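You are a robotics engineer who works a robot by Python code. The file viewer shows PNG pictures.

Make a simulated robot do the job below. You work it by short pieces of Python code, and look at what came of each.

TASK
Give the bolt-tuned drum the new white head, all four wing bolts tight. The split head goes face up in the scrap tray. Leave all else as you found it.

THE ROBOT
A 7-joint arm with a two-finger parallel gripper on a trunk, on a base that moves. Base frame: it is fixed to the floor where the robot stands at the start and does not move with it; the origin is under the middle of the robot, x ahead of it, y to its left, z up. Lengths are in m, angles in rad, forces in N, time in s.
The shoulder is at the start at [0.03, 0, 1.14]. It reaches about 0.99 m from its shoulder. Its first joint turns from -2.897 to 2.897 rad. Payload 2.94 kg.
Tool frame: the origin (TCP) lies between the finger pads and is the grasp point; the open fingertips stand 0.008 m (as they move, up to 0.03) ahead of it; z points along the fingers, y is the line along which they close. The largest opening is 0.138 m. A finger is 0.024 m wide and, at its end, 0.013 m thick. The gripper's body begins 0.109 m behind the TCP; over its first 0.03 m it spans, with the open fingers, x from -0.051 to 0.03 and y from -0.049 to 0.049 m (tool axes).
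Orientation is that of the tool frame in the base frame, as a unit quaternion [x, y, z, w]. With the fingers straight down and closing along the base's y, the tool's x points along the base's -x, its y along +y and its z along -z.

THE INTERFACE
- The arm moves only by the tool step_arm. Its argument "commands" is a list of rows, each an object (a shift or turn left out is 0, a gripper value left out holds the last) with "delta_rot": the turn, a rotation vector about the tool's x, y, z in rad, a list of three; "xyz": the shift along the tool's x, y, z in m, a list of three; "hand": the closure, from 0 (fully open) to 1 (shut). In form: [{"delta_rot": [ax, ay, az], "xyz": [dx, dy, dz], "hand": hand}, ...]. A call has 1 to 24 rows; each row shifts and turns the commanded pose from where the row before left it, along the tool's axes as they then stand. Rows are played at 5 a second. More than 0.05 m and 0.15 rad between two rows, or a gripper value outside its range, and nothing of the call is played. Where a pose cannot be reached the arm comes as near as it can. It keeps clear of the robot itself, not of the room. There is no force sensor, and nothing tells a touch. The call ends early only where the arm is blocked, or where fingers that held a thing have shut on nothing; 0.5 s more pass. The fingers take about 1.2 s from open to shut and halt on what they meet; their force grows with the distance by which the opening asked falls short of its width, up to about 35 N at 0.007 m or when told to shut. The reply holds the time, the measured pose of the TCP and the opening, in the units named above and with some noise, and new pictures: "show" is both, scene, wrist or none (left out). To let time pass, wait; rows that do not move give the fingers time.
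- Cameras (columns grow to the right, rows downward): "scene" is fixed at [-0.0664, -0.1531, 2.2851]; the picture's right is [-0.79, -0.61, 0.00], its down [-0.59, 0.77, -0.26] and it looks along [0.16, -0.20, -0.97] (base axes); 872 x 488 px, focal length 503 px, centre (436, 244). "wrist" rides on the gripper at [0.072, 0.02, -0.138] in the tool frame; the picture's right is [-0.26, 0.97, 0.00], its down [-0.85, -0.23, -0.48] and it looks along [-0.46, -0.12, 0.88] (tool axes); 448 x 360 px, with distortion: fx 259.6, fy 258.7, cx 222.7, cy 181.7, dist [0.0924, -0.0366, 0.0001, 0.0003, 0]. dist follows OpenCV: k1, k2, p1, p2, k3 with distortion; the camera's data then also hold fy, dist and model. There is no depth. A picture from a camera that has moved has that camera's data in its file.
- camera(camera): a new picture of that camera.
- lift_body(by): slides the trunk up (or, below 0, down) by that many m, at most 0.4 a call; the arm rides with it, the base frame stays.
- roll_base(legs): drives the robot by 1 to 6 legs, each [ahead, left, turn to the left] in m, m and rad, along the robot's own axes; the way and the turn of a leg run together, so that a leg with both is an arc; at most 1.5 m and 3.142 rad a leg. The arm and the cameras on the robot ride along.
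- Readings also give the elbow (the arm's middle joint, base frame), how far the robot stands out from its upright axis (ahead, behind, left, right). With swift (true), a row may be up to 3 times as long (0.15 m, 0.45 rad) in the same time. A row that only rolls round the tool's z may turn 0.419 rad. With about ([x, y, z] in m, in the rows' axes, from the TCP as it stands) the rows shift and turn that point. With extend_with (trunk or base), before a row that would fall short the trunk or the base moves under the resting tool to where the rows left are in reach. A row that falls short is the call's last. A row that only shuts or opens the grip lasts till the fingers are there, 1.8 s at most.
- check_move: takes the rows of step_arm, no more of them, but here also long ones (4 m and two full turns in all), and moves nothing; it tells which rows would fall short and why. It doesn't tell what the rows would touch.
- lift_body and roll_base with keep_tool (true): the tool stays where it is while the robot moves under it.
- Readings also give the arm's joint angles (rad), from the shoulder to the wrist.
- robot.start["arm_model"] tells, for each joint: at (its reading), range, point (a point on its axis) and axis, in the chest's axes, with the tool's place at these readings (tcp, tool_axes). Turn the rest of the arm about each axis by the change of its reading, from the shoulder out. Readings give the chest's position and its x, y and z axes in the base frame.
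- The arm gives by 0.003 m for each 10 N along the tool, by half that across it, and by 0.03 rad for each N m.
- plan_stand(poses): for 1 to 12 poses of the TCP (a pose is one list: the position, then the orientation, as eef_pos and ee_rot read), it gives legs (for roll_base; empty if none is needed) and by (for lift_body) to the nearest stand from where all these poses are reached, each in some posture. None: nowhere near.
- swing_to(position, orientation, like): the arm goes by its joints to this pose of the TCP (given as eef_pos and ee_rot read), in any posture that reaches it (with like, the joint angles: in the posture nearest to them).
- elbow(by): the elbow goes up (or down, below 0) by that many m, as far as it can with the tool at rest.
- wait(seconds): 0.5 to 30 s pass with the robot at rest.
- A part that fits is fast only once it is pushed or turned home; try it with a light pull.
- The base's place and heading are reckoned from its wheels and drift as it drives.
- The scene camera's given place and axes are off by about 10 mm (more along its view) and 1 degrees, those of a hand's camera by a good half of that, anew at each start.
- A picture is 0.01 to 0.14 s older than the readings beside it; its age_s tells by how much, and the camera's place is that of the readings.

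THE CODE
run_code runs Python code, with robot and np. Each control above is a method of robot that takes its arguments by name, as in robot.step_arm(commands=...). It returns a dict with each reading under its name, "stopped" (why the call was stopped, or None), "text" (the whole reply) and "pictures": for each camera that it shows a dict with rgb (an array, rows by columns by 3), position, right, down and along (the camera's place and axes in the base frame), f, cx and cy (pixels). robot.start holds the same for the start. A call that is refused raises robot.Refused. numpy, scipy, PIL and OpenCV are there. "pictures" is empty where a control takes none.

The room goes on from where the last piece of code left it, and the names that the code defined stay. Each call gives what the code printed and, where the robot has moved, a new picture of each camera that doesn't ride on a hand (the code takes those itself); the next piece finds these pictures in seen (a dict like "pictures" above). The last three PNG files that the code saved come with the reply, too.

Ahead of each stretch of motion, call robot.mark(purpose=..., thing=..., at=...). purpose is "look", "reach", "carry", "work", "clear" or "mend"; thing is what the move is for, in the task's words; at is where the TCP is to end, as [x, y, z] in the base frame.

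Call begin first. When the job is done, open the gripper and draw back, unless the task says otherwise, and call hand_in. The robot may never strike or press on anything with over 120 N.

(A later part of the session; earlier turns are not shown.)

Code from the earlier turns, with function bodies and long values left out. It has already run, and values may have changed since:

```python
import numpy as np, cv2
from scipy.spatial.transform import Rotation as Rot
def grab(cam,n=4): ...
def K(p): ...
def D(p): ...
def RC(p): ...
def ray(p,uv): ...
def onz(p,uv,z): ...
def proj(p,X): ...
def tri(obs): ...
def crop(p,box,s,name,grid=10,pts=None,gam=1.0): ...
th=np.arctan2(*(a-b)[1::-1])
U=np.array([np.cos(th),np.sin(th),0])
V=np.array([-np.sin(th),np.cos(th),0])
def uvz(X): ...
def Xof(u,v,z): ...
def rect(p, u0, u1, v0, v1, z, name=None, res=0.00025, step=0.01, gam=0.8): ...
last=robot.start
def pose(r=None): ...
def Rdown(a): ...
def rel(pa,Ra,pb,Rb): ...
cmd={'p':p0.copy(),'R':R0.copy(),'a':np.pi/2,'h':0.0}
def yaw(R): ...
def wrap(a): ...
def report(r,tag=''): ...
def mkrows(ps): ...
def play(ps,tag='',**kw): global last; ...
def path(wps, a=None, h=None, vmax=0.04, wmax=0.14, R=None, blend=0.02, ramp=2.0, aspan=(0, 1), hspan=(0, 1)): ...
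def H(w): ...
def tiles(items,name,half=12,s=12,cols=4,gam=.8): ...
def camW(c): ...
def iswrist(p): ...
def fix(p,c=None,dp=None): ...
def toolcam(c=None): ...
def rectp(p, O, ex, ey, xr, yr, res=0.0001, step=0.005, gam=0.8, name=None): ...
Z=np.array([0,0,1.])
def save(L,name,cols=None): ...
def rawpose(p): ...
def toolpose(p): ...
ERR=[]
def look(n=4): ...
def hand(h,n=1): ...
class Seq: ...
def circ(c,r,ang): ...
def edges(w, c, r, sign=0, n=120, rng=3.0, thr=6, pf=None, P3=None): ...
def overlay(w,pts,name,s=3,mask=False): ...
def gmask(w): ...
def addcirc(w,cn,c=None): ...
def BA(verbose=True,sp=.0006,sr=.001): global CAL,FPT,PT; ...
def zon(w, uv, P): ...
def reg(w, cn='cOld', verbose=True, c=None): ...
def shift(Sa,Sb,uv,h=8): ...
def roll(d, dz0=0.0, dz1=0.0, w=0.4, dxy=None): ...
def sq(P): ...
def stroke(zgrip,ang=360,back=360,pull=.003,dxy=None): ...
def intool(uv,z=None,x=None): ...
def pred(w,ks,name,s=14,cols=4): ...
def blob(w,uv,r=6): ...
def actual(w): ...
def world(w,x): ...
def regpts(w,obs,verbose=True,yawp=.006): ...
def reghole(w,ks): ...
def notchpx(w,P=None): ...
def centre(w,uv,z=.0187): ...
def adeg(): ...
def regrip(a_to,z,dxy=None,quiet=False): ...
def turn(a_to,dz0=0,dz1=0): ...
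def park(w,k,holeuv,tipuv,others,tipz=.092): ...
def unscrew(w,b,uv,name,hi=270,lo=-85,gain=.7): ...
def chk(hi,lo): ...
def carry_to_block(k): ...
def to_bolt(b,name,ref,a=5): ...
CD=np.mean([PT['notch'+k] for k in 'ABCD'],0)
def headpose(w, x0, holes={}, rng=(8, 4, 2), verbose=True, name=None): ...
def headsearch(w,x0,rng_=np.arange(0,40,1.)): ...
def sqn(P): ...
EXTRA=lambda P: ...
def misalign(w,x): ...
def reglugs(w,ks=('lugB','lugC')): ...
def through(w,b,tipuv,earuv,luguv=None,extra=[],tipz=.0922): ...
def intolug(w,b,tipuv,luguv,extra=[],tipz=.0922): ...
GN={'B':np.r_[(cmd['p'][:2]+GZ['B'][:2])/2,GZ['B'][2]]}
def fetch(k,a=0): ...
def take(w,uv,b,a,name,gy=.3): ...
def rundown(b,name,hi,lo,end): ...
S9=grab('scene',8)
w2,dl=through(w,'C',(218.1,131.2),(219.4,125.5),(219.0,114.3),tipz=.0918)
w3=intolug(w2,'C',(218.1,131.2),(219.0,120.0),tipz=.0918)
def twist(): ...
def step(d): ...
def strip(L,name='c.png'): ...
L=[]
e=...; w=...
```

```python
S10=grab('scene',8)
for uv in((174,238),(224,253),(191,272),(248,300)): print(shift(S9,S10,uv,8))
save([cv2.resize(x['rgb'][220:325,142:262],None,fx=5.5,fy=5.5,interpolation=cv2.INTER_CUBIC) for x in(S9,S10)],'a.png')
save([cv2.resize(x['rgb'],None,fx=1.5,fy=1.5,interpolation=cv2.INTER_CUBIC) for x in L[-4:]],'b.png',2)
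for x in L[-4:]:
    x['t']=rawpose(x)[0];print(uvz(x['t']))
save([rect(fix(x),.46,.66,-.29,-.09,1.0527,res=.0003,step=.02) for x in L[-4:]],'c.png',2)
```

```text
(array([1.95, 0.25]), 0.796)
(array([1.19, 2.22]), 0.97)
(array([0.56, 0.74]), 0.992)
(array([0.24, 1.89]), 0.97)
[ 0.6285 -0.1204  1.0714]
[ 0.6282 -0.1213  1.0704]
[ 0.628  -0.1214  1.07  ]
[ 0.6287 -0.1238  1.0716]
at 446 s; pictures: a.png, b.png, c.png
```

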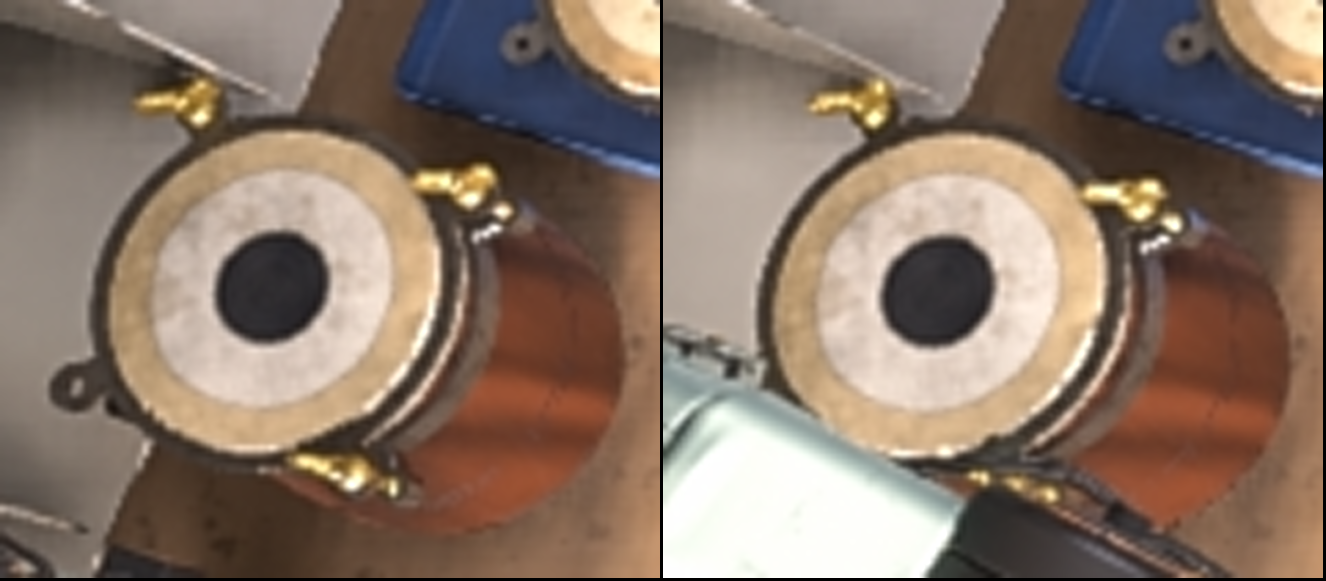

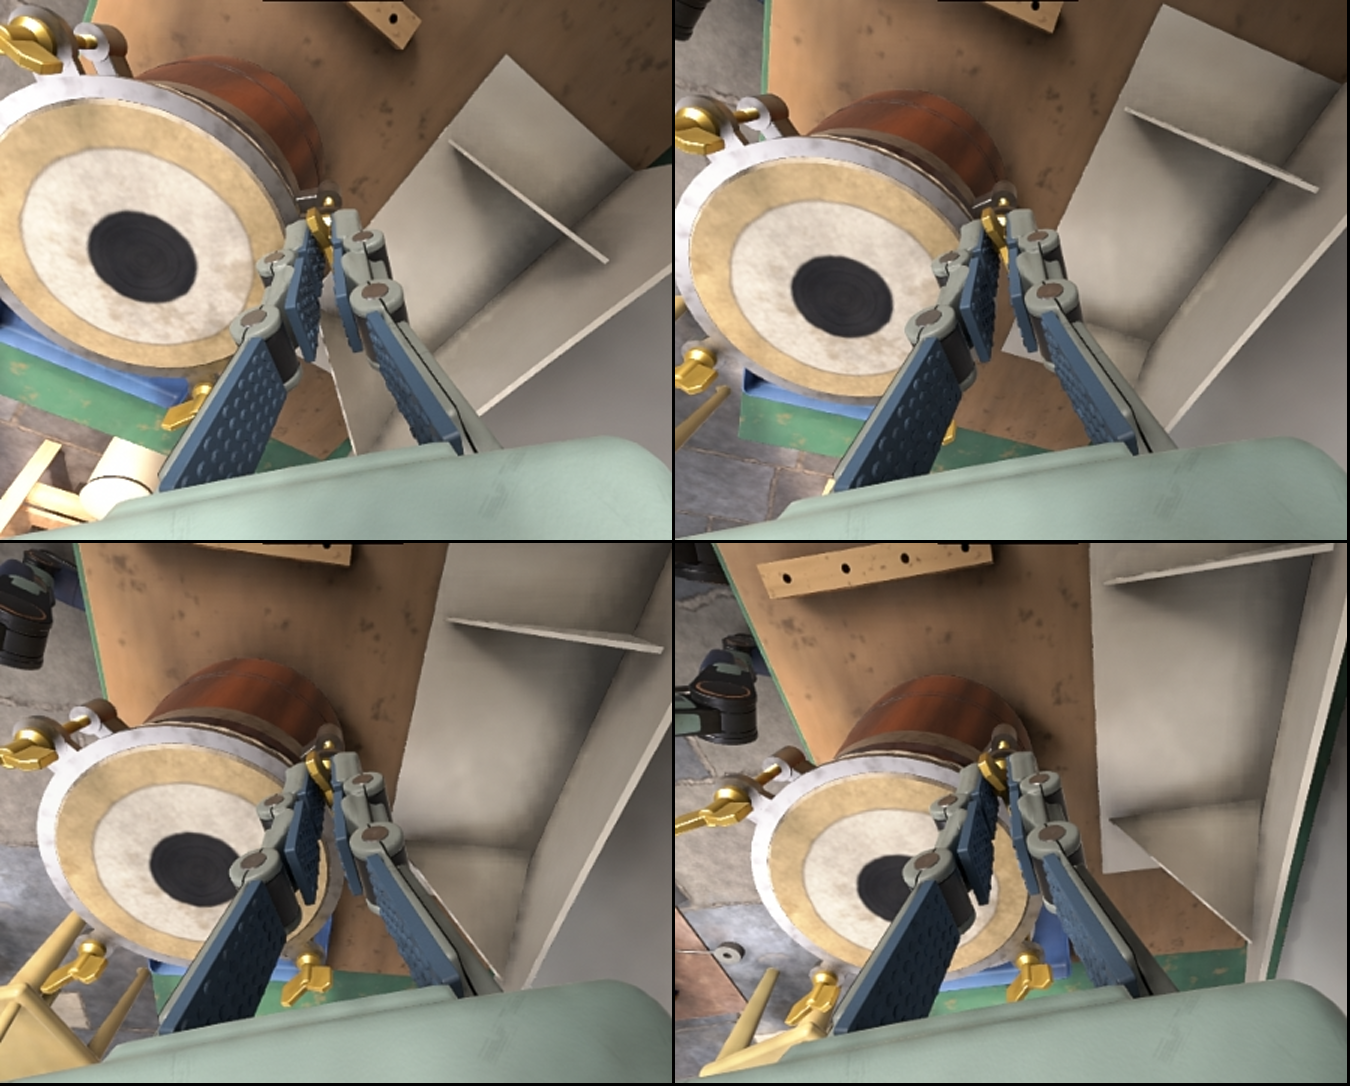

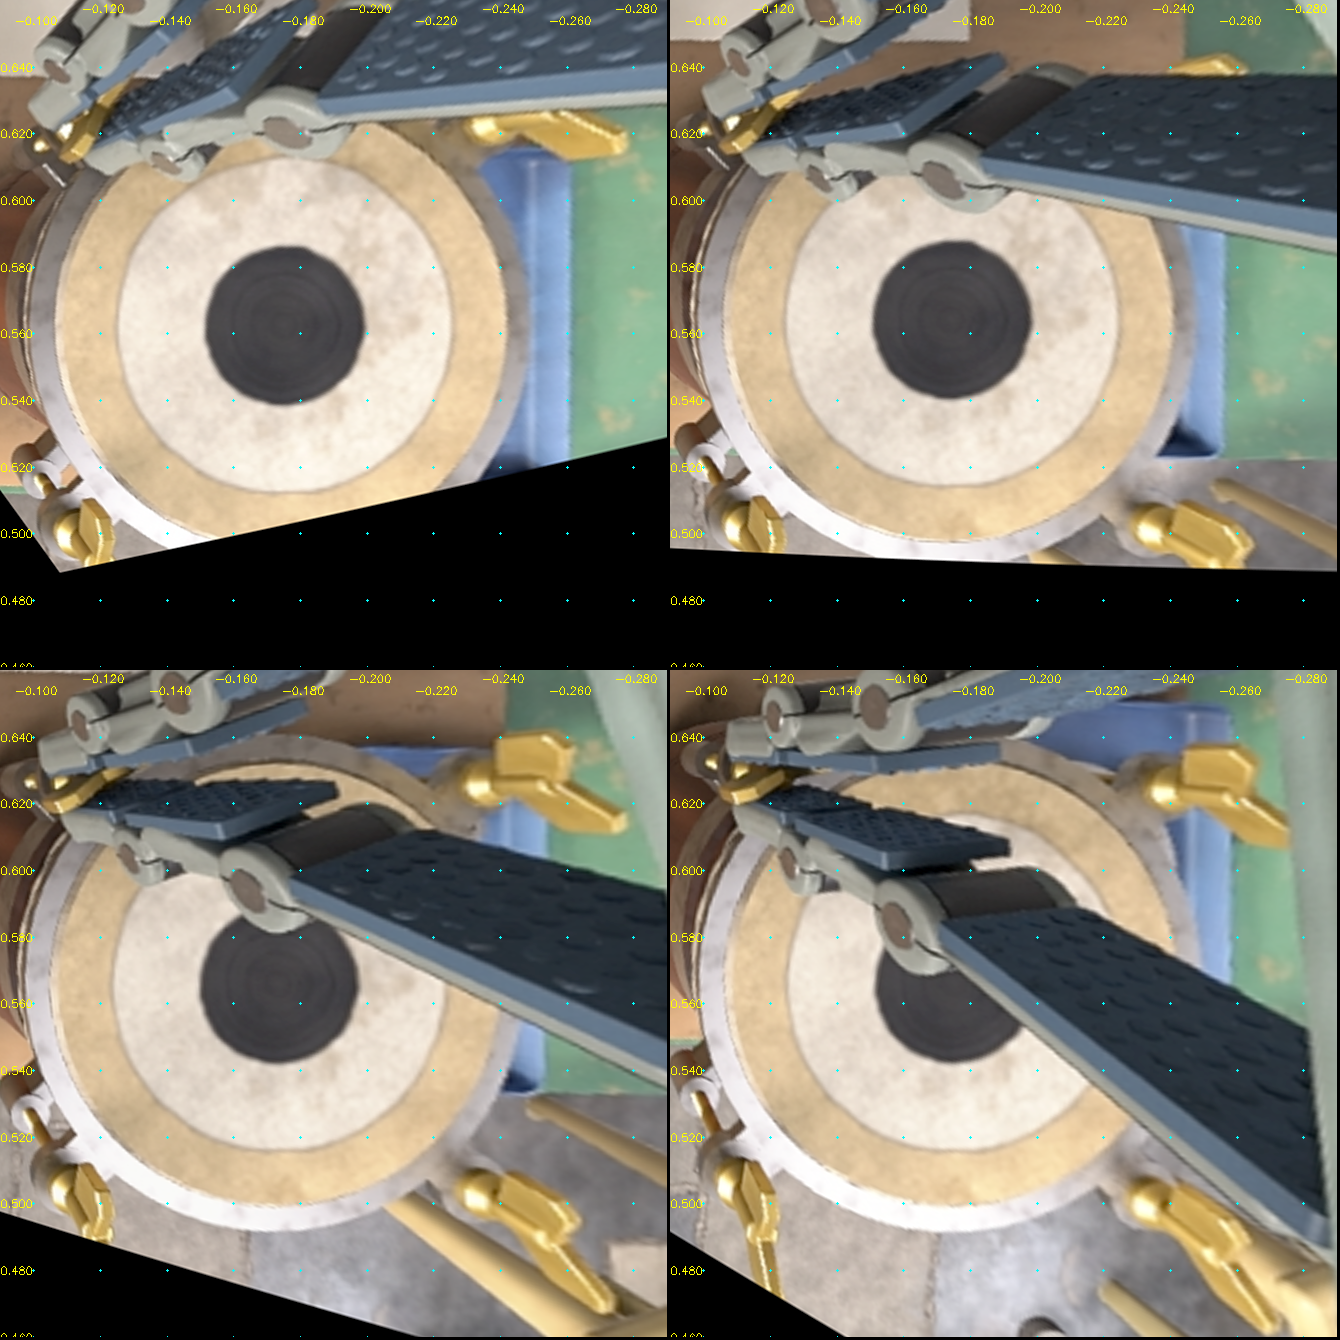

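```python
def drumshift(Sb,Sa=S9,ex=()):
    # rigid shift of the hoop since picture Sa, from the scene camera (hoop and ears only)
    res=.0005;ims=[cv2.cvtColor(rectp(x,CD,U,V,(-.125,.125),(-.125,.125),res=res,step=0,gam=1),cv2.COLOR_RGB2GRAY).astype(np.float32) for x in(Sa,Sb)]
    return ims
Sf=fix(S9);P0=[];P1=[]
for X in (PT['notchD'],PT['notchA'],PT['cSet']):
    uv=proj(Sf,X)[0];sh=shift(S9,S10,uv,8 if X is not PT['cSet'] else 13)[0];P0.append(X);P1.append(onz(Sf,uv+sh,X[2]))
def rigid(P0,P1):
    P0=np.array(P0)[:,:2];P1=np.array(P1)[:,:2];a=P0-P0.mean(0);b=P1-P1.mean(0)
    ang=np.arctan2((a[:,0]*b[:,1]-a[:,1]*b[:,0]).sum(),(a*b).sum());Rm=Rot.from_rotvec(Z*ang).as_matrix()
    return ang,(lambda X:Rm@(X-np.r_[P0.mean(0),0])+np.r_[P1.mean(0),0])
dang,DT=rigid(P0,P1);print(np.degrees(dang),{k:np.round(uvz(DT(PT['notch'+k])-PT['notch'+k])*1e3,1) for k in 'ABCD'})
LC=L
robot.mark(purpose='clear',thing='far left wing bolt',at=(cmd['p']+Z*.035).tolist())
play(hand(H(.03)),'open');WCt=look(6)
def hop(b,a,name,swift=False):
    tgt=DT(GN[b])+Z*.0003
    robot.mark(purpose='reach',thing=name+' wing bolt',at=tgt.tolist())
    ps=path([np.r_[cmd['p'][:2],1.118],np.r_[tgt[:2],1.118],tgt],a=th+np.radians(a),blend=.02,vmax=.028,wmax=.40 if swift else .145,ramp=2,aspan=(.1,.9));print(len(ps));assert len(ps)<=24
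    print([(np.round(uvz(x[0]),3).tolist(),round(np.degrees(x[2]-th))) for x in ps])
    c=robot.check_move(commands=mkrows(ps))['text'];assert c.startswith('every'),c
    play(ps,'hop',**({'swift':True} if swift else {}));w=look(6)
    tiles([('',w,(218,164.3))],'a.png',half=32,s=12,cols=1);crop(w,(0,0,448,360),2,'b.png',grid=20)
    return w
w=hop('A',112,'near right')
tiles([('',WCt,(218,164.3))],'c.png',half=32,s=12,cols=1)
```

```text
-2.255461966161807 {'A': array([-5. ,  4.4,  0. ]), 'B': array([0.4, 4.3, 0. ]), 'C': array([ 0.4, -1.1,  0. ]), 'D': array([-5.1, -1.1,  0. ])}
open t=447.7 uvz [ 0.6286 -0.1197  1.0704] err(mm) [-0.1  1.  -1.2] a=5.0 roterr [ 0.004  -0.0049 -0.0009] grip 0.0302 q [-0.131, 0.716, 0.103, 1.087, -0.073, 1.344, 1.346] 
  tool [ 0.6277 -0.1199  1.071 ] err [-1.   0.9 -1.3] rot [ 0.0039 -0.0038  0.0028]
19
[([0.629, -0.121, 1.077], 5), ([0.629, -0.121, 1.088], 5), ([0.628, -0.121, 1.104], 7), ([0.622, -0.128, 1.116], 15), ([0.61, -0.139, 1.118], 23), ([0.599, -0.15, 1.118], 31), ([0.587, -0.161, 1.118], 39), ([0.575, -0.172, 1.118], 47), ([0.564, -0.184, 1.118], 55), ([0.552, -0.195, 1.118], 62), ([0.541, -0.206, 1.118], 70), ([0.529, -0.217, 1.118], 78), ([0.517, -0.228, 1.118], 86), ([0.506, -0.24, 1.118], 94), ([0.494, -0.251, 1.116], 102), ([0.487, -0.257, 1.104], 110), ([0.487, -0.258, 1.088], 112), ([0.487, -0.258, 1.077], 112), ([0.487, -0.258, 1.072], 112)]
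hop t=452.0 uvz [ 0.4862 -0.2555  1.0698] err(mm) [-0.9  2.1 -1.9] a=112.0 roterr [ 0.0026 -0.0011 -0.0005] grip 0.0302 q [0.438, 0.471, 0.428, 1.538, -0.206, 1.176, -0.721] 
  tool [ 0.4861 -0.2565  1.071 ] err [-0.9  1.5 -1.3] rot [ 0.0023 -0.0006  0.0036]
at 452 s; pictures: scene, a.png, b.png, c.png
```

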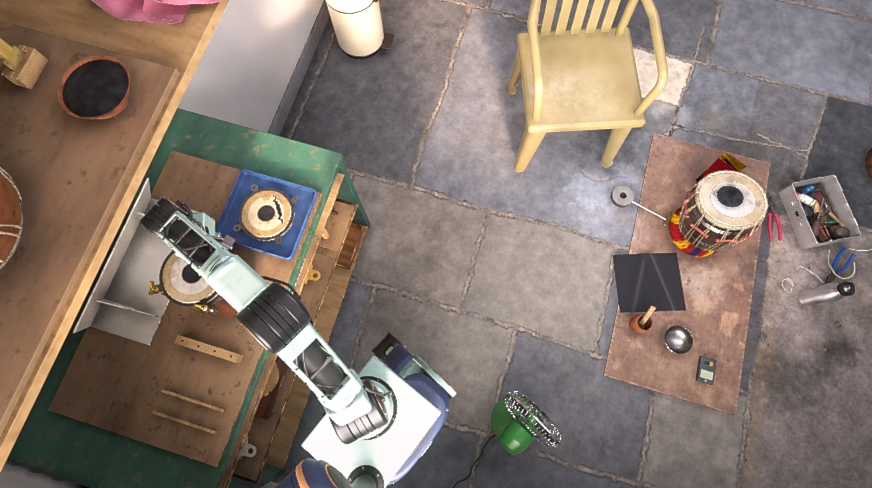

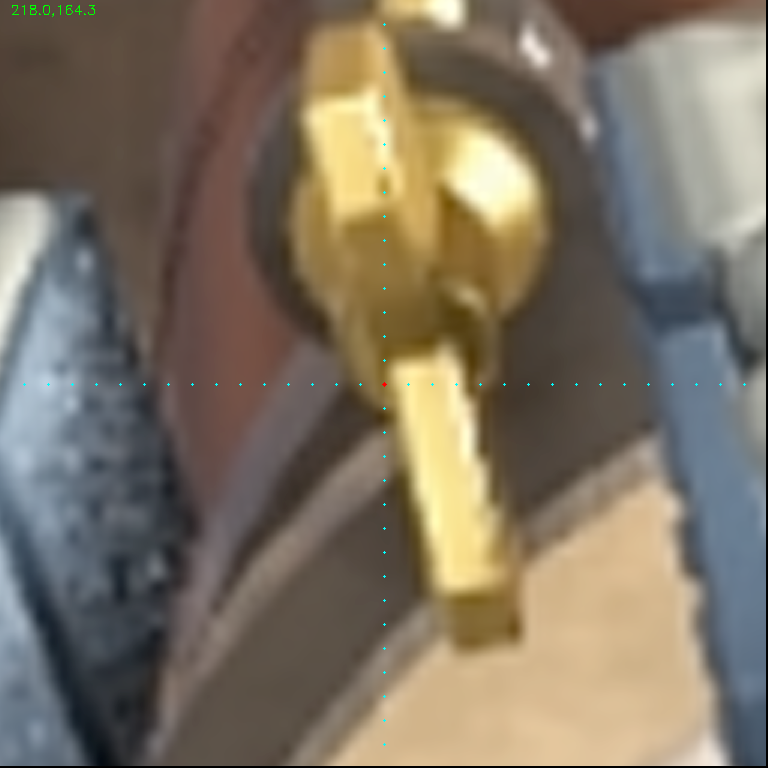

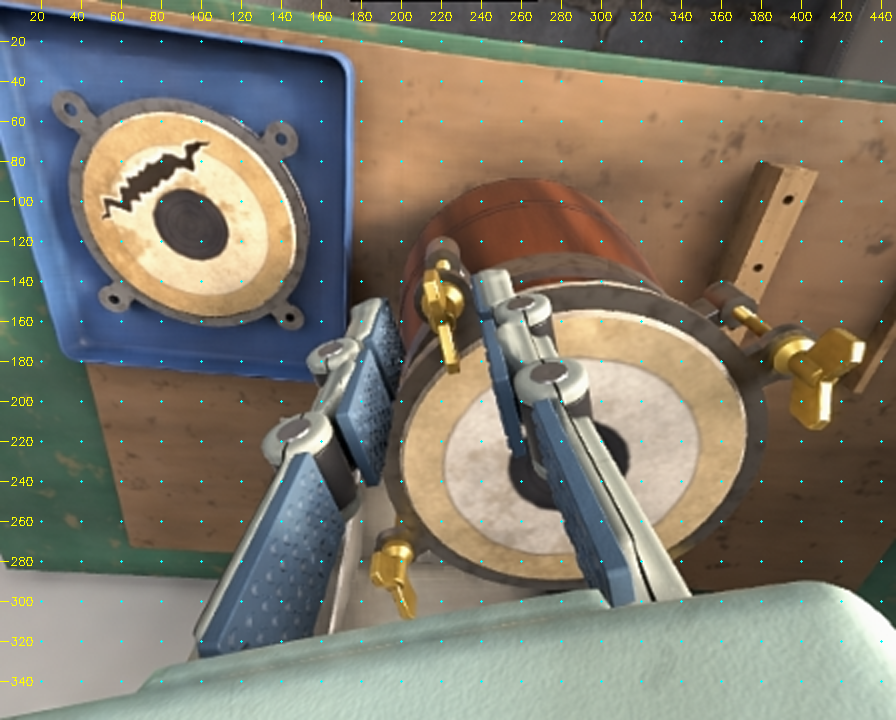

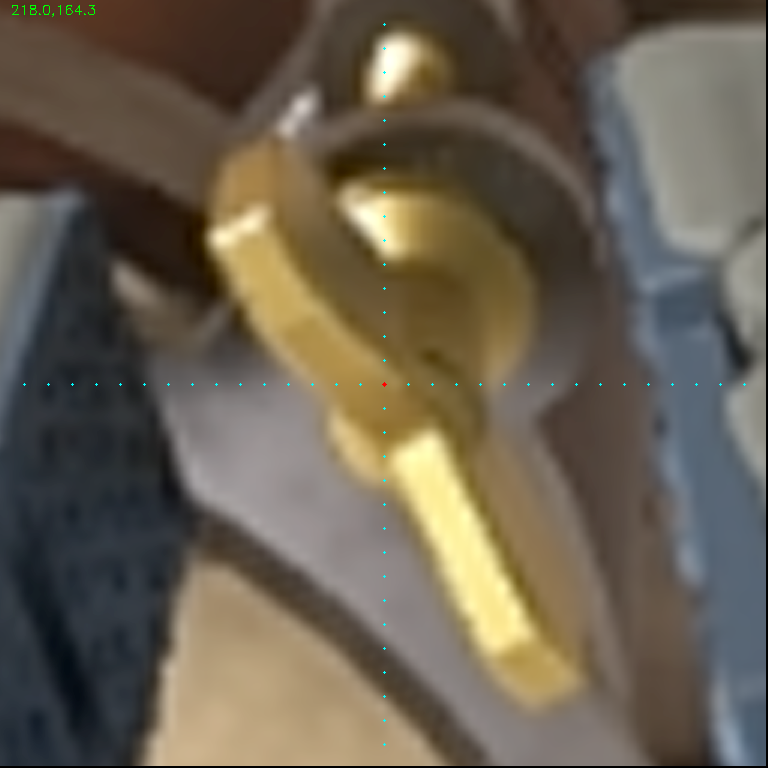

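```python
print(uvz(cmd['p']), adeg(), cmd['h'])
print({k:v for k,v in last.items() if k not in ('pictures','text')})
```

```text
[ 0.4871 -0.2577  1.0717] 112.0 0.782608695652174
{'stopped': None, 'time_s': 452.0, 'eef_pos': [0.5454, -0.0649, 1.0698], 'ee_rot': [-0.366, 0.93, -0.001, 0.001], 'grip_width': 0.0302, 'joint angles': [0.438, 0.471, 0.428, 1.538, -0.206, 1.176, -0.721], 'elbow': [0.2106, -0.0685, 1.4445], "joints allow a turn about the tool's z of": [4.014, -2.793], 'trunk travel left (down, up)': [-0.36, 0.094], 'robot x, y, heading': [-0.0034, -0.0025, -0.001], 'stands out': [0.6, 0.283, 0.283, 0.283], 'chest position': [-0.0003, -0.0003, 1.1403], 'chest axes': [[1.0, 0.0, 0.0001], [0.0, 1.0, 0.0], [-0.0001, 0.0, 1.0]]}
at 452 s; pictures: none, as the robot has not moved
```

```python
w=look(6)
tiles([('',w,(218,164.3))],'a.png',half=32,s=12,cols=1);crop(w,(0,0,448,360),2,'b.png',grid=20)
```

```text
tool [ 0.4861 -0.2565  1.071 ] err [-0.9  1.5 -1.3] rot [ 0.0023 -0.0006  0.0036]
at 452 s; pictures: a.png, b.png
```

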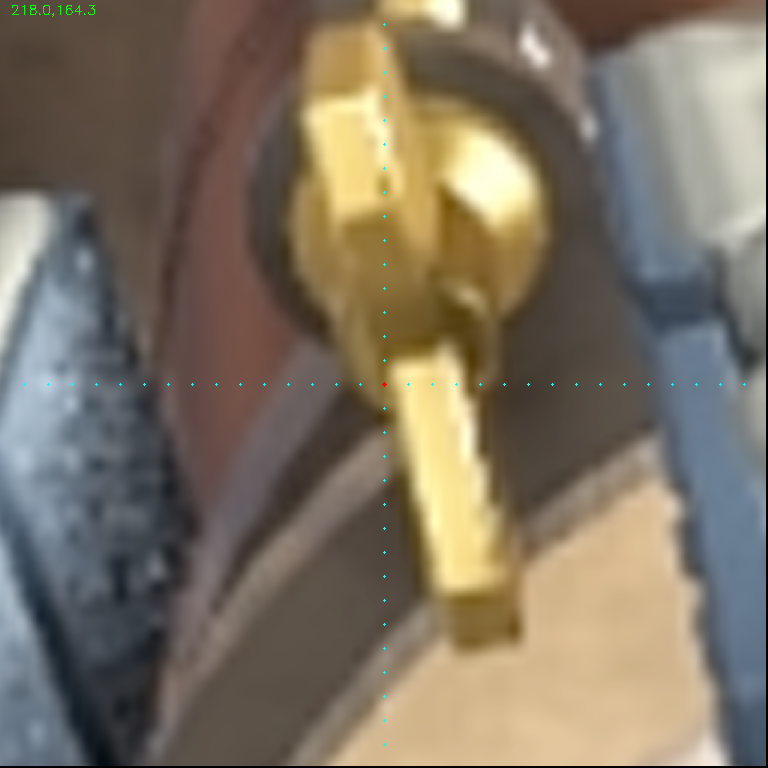

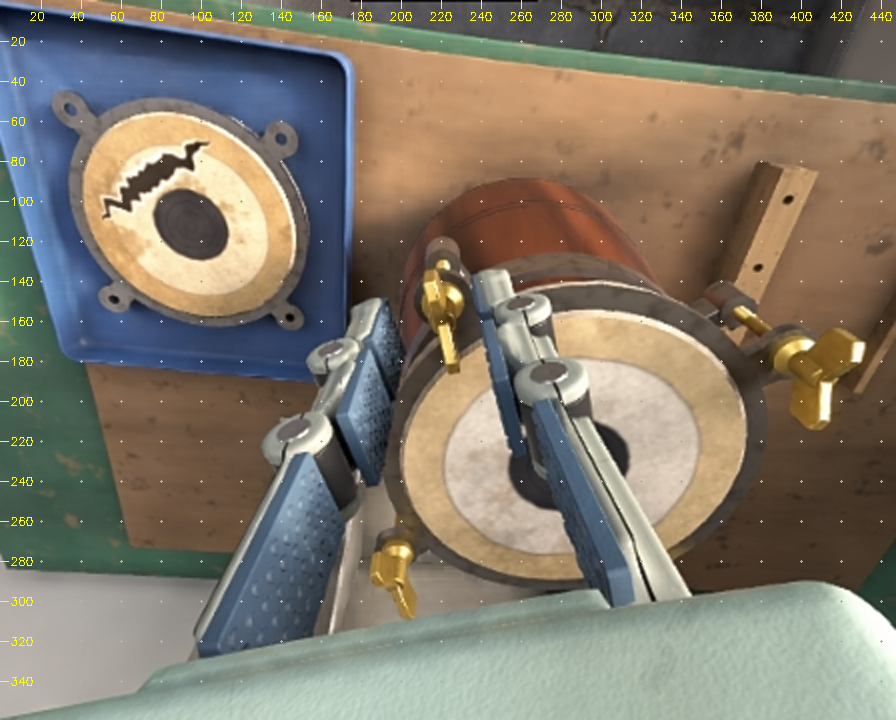

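```python
d=centre(w,(221.2,161.7))*0.8
robot.mark(purpose='work',thing='near right wing bolt',at=(cmd['p']+d).tolist())
S11=grab('scene',6)
with Seq() as s:
    s.add([(cmd['p']+d,cmd['R'].copy(),cmd['a'],H(.017))]); s.add(hand(1.))
play(s.ps,'grip')
assert .007<last['grip_width']<.012
L=[twist()[0]]
turn(-45)
L.append(twist()[0]);strip(L)
```

```text
notch in tool [ 1.3  2.8 18.7]
grip t=452.8 uvz [ 0.4855 -0.2556  1.0705] err(mm) [ 0.3  0.4 -1.2] a=112.0 roterr [ 0.0026 -0.0011 -0.0005] grip 0.0092 q [0.44, 0.464, 0.429, 1.548, -0.204, 1.171, -0.721] 
  a 112 twist 0.0015 grip 0.0092
turn t=455.0 uvz [ 0.4832 -0.2565  1.0696] err(mm) [-2.  -0.5 -2.1] a=-45.0 roterr [0.0044 0.0005 0.0003] grip 0.0092 q [0.066, 0.44, -0.084, 1.545, 0.04, 1.161, 1.831] 
  a -45 twist 0.0001 grip 0.0092
at 455 s; pictures: scene, c.png
```

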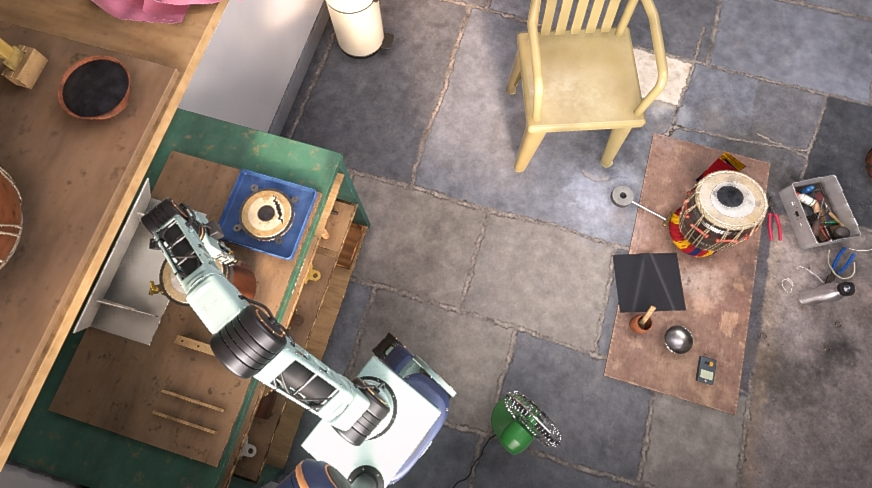

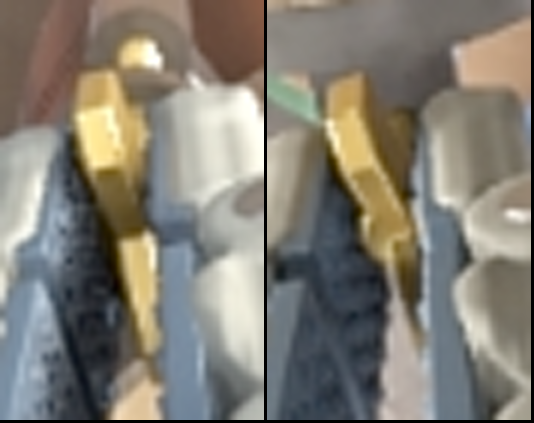

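```python
step(-13);L.append(twist()[0]);strip(L)
S12=grab('scene',6)
crop(L[-1],(0,0,448,360),2,'b.png',grid=20)
```

```text
step t=455.6 uvz [ 0.4833 -0.2562  1.0696] err(mm) [-1.9 -0.2 -2.1] a=-58.0 roterr [ 0.0036  0.0018 -0.0034] grip 0.0098 q [0.033, 0.442, -0.129, 1.546, 0.063, 1.161, 2.04] 
  a -58 twist -0.0030 grip 0.0098
at 456 s; pictures: scene, c.png, b.png
```

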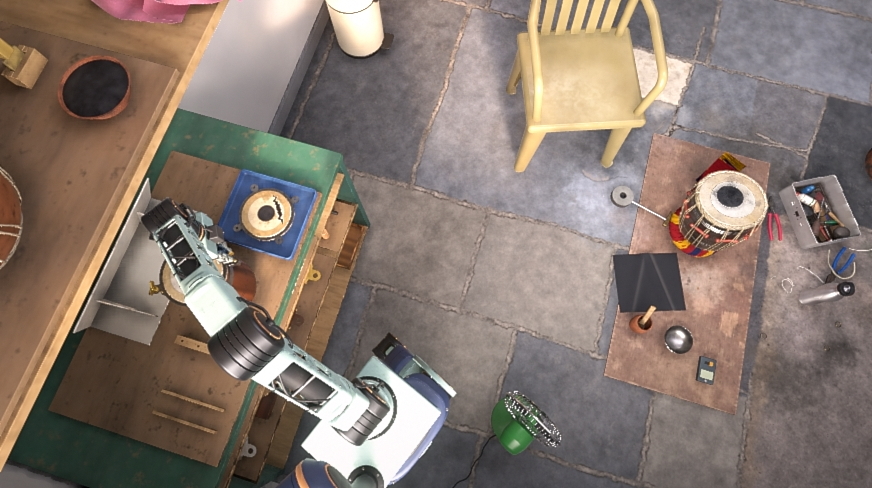

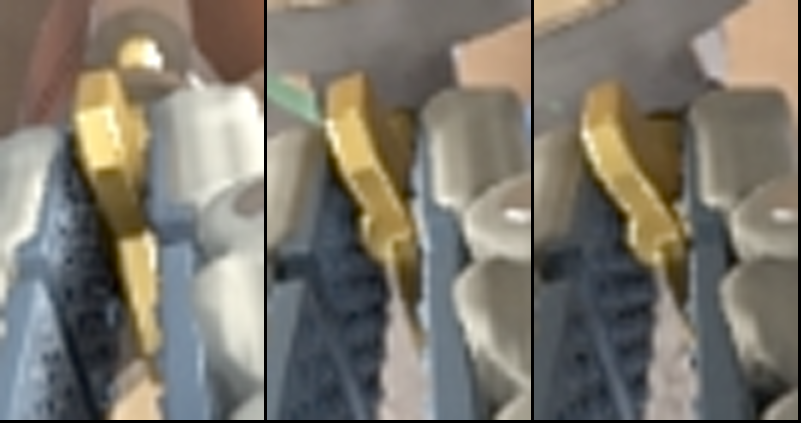

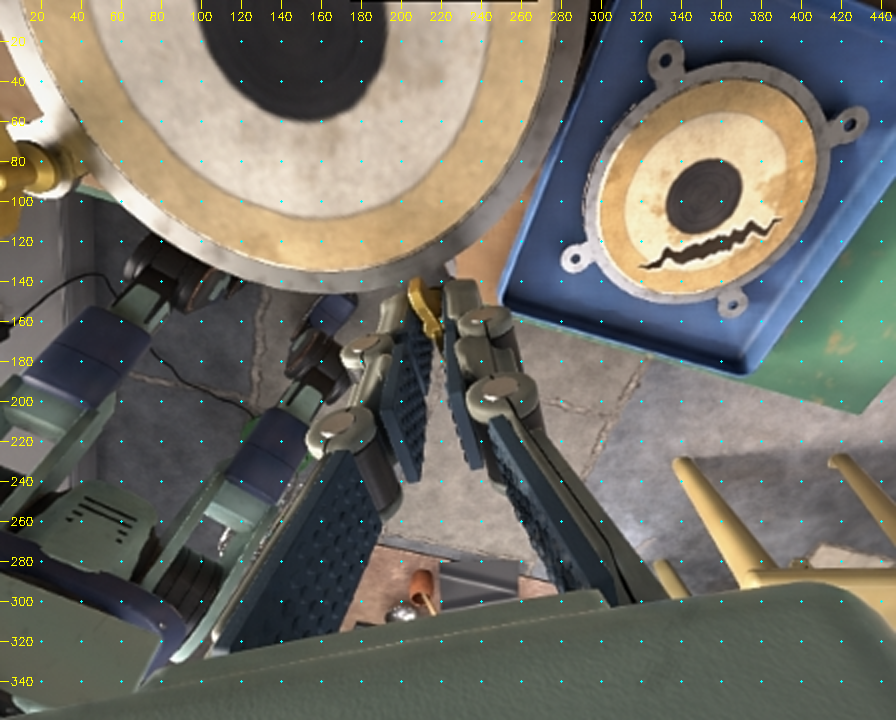

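```python
step(-7);L.append(twist()[0]);strip(L)
S13=grab('scene',6)
crop(L[-1],(0,0,448,360),2,'b.png',grid=20)
print(shift(S12,S13,(154,288)), shift(S11,S13,(154,288)))
```

```text
step t=456.1 uvz [ 0.4833 -0.2562  1.0696] err(mm) [-1.9 -0.2 -2.1] a=-65.0 roterr [ 0.0026 -0.0011 -0.0101] grip 0.0098 q [0.016, 0.443, -0.152, 1.545, 0.073, 1.162, 2.149] 
  a -65 twist -0.0086 grip 0.0098
(array([-0.01,  0.  ]), 0.99) (array([-0.01, -0.01]), 0.993)
at 456 s; pictures: scene, c.png, b.png
```

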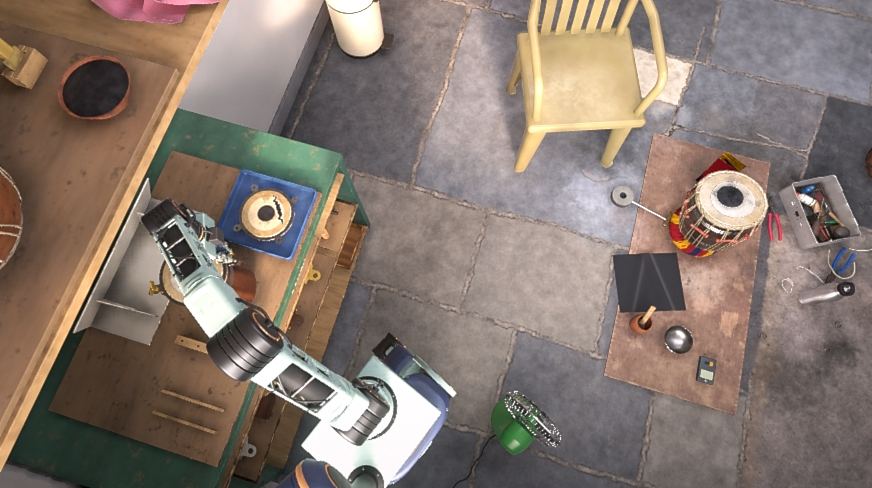

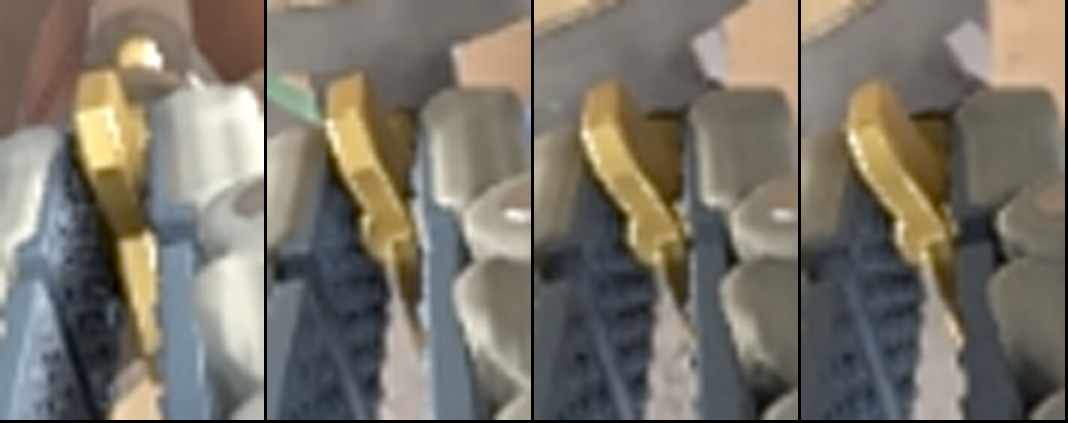

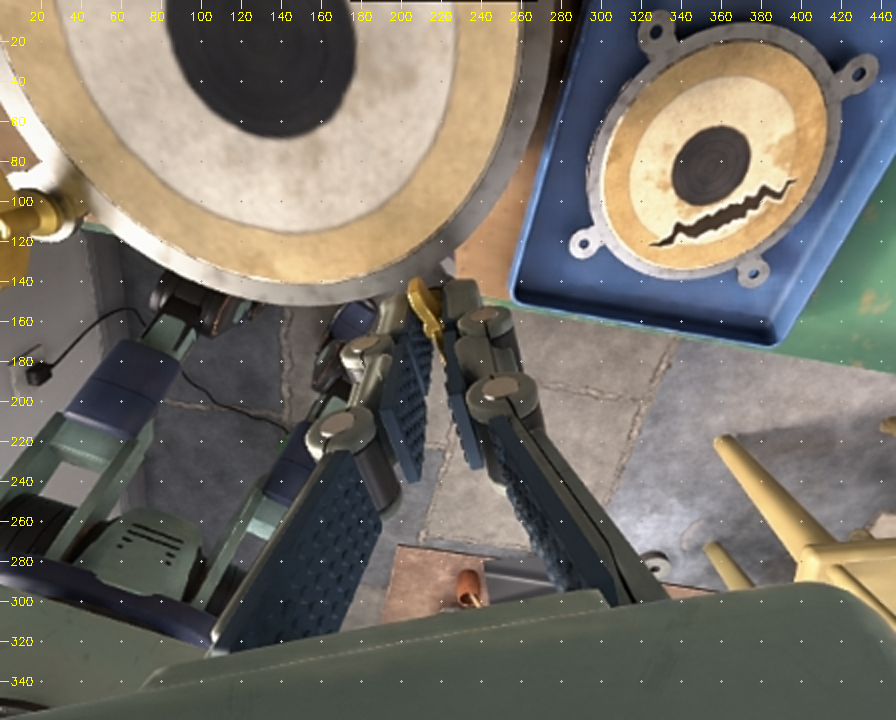

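```python
step(-5);L.append(twist()[0]);strip(L)
S14=grab('scene',6)
crop(L[-1],(0,0,448,360),2,'b.png',grid=20)
print(shift(S13,S14,(154,288)), shift(S11,S14,(154,288)))
```

```text
step t=456.6 uvz [ 0.4834 -0.2563  1.0696] err(mm) [-1.8 -0.3 -2.1] a=-70.0 roterr [ 0.0037  0.0014 -0.0068] grip 0.0098 q [0.002, 0.443, -0.171, 1.545, 0.082, 1.164, 2.231] 
  a -70 twist -0.0064 grip 0.0098
(array([-0.,  0.]), 0.999) (array([-0.01, -0.02]), 0.992)
at 457 s; pictures: scene, c.png, b.png
```

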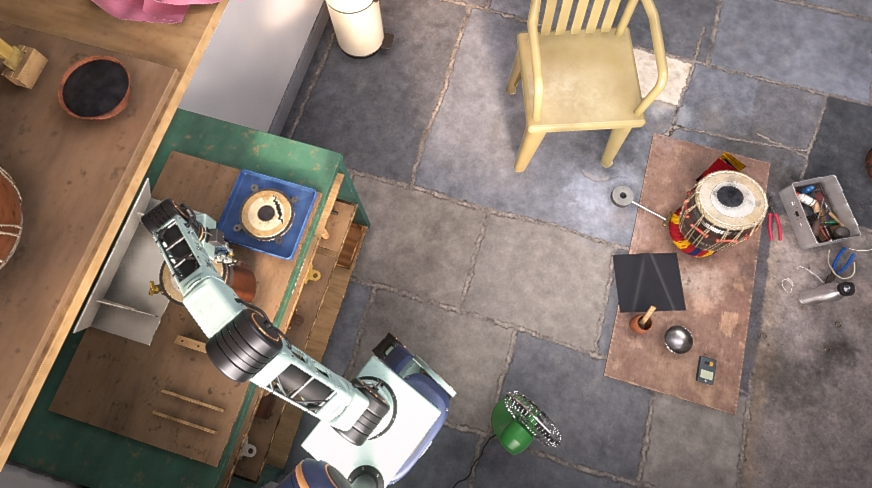

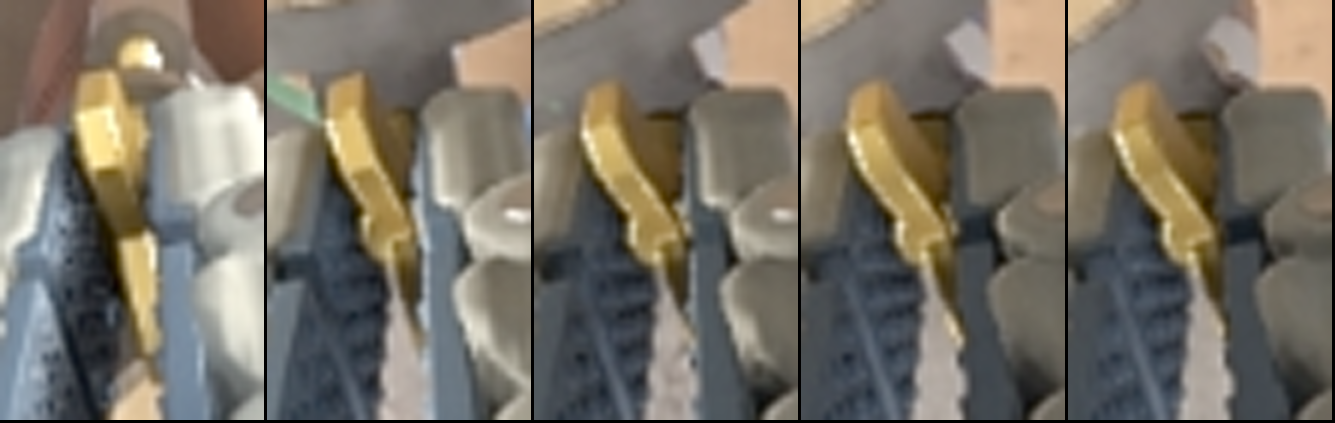

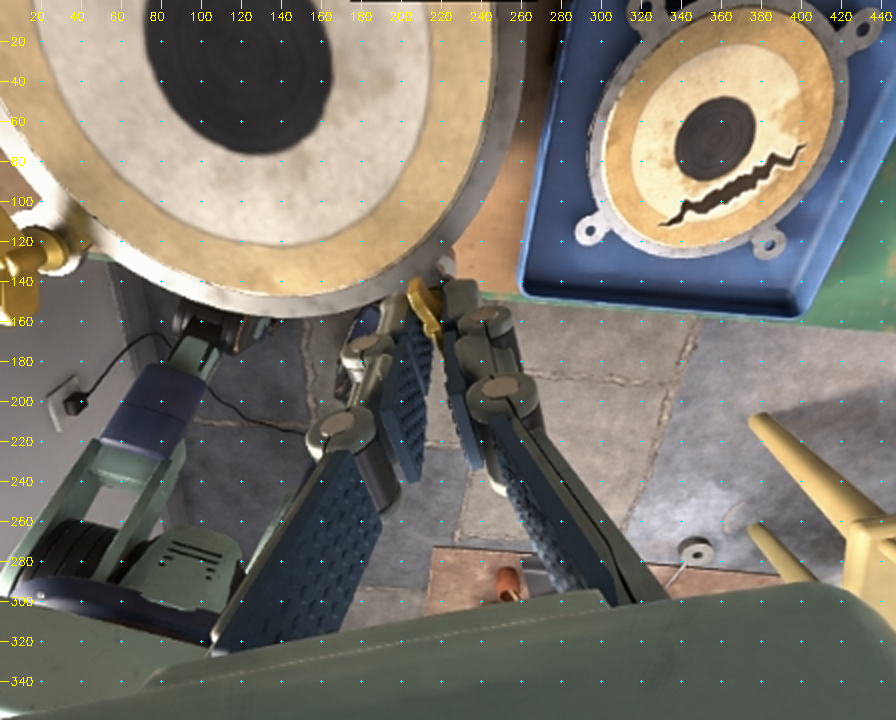

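```python
step(-7);L.append(twist()[0]);strip(L[-5:])
S15=grab('scene',6)
print(shift(S14,S15,(154,288)), shift(S11,S15,(154,288)))
```

```text
step t=457.1 uvz [ 0.4836 -0.2513  1.0689] err(mm) [-1.6  4.7 -2.8] a=-77.0 roterr [ 0.0081 -0.0059 -0.0316] grip 0.0107 q [-0.017, 0.443, -0.19, 1.548, 0.091, 1.168, 2.328] 
  a -77 twist -0.0310 grip 0.0107
(array([-0.78, -0.62]), 0.854) (array([-0.84, -0.65]), 0.849)
at 457 s; pictures: scene, c.png
```

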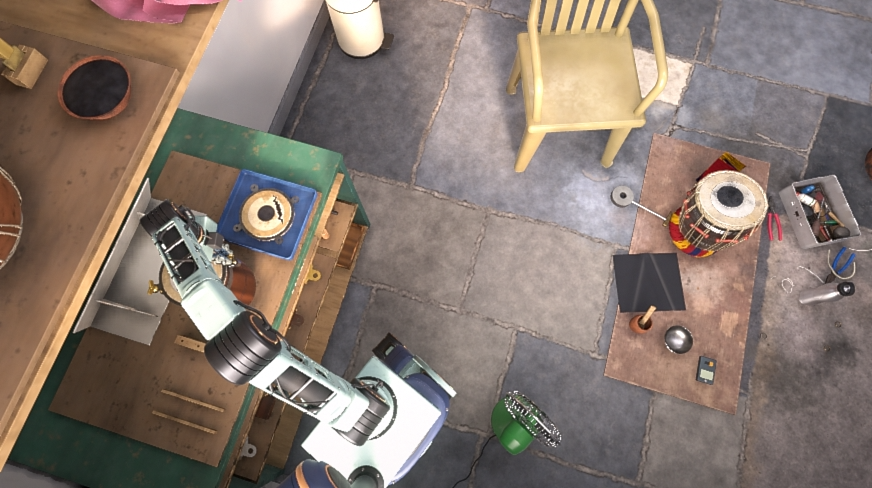

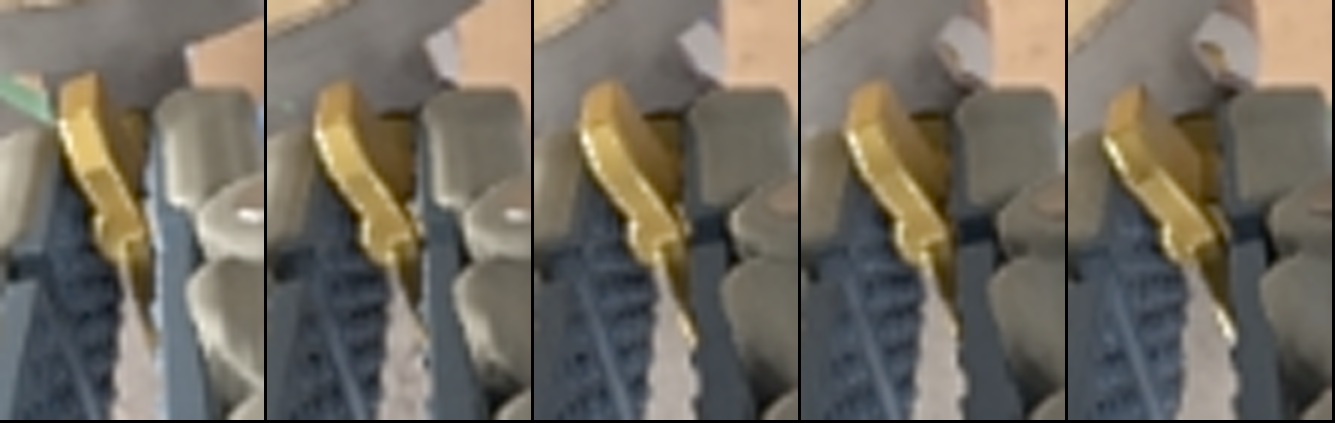

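```python
robot.mark(purpose='clear',thing='near right wing bolt',at=cmd['p'].tolist())
play(hand(H(.034)),'open')
w=look(6);S16=grab('scene',6)
print(shift(S11,S16,(154,288)))
tiles([('',w,(218,164.3))],'a.png',half=32,s=12,cols=1);crop(w,(0,0,448,360),2,'b.png',grid=20)
tiles([('S11',S11,(154,288)),('S15',S15,(154,288)),('S16',S16,(154,288)),('S9',S9,(154,288)),('S11',S11,(240,285)),('S15',S15,(240,285)),('S16',S16,(240,285)),('S9',S9,(240,285))],'c.png',half=22,s=8,cols=4)
```

```text
open t=457.9 uvz [ 0.4842 -0.2554  1.0719] err(mm) [-1.   0.6  0.2] a=-77.0 roterr [-0.0018  0.0057  0.0039] grip 0.0339 q [-0.017, 0.44, -0.197, 1.55, 0.094, 1.157, 2.354] 
  tool [ 0.4844 -0.2553  1.0719] err [-0.6  0.7  0.5] rot [-0.0013  0.0054  0.0051]
(array([-1.06, -0.67]), 0.832)
at 458 s; pictures: scene, a.png, b.png, c.png
```

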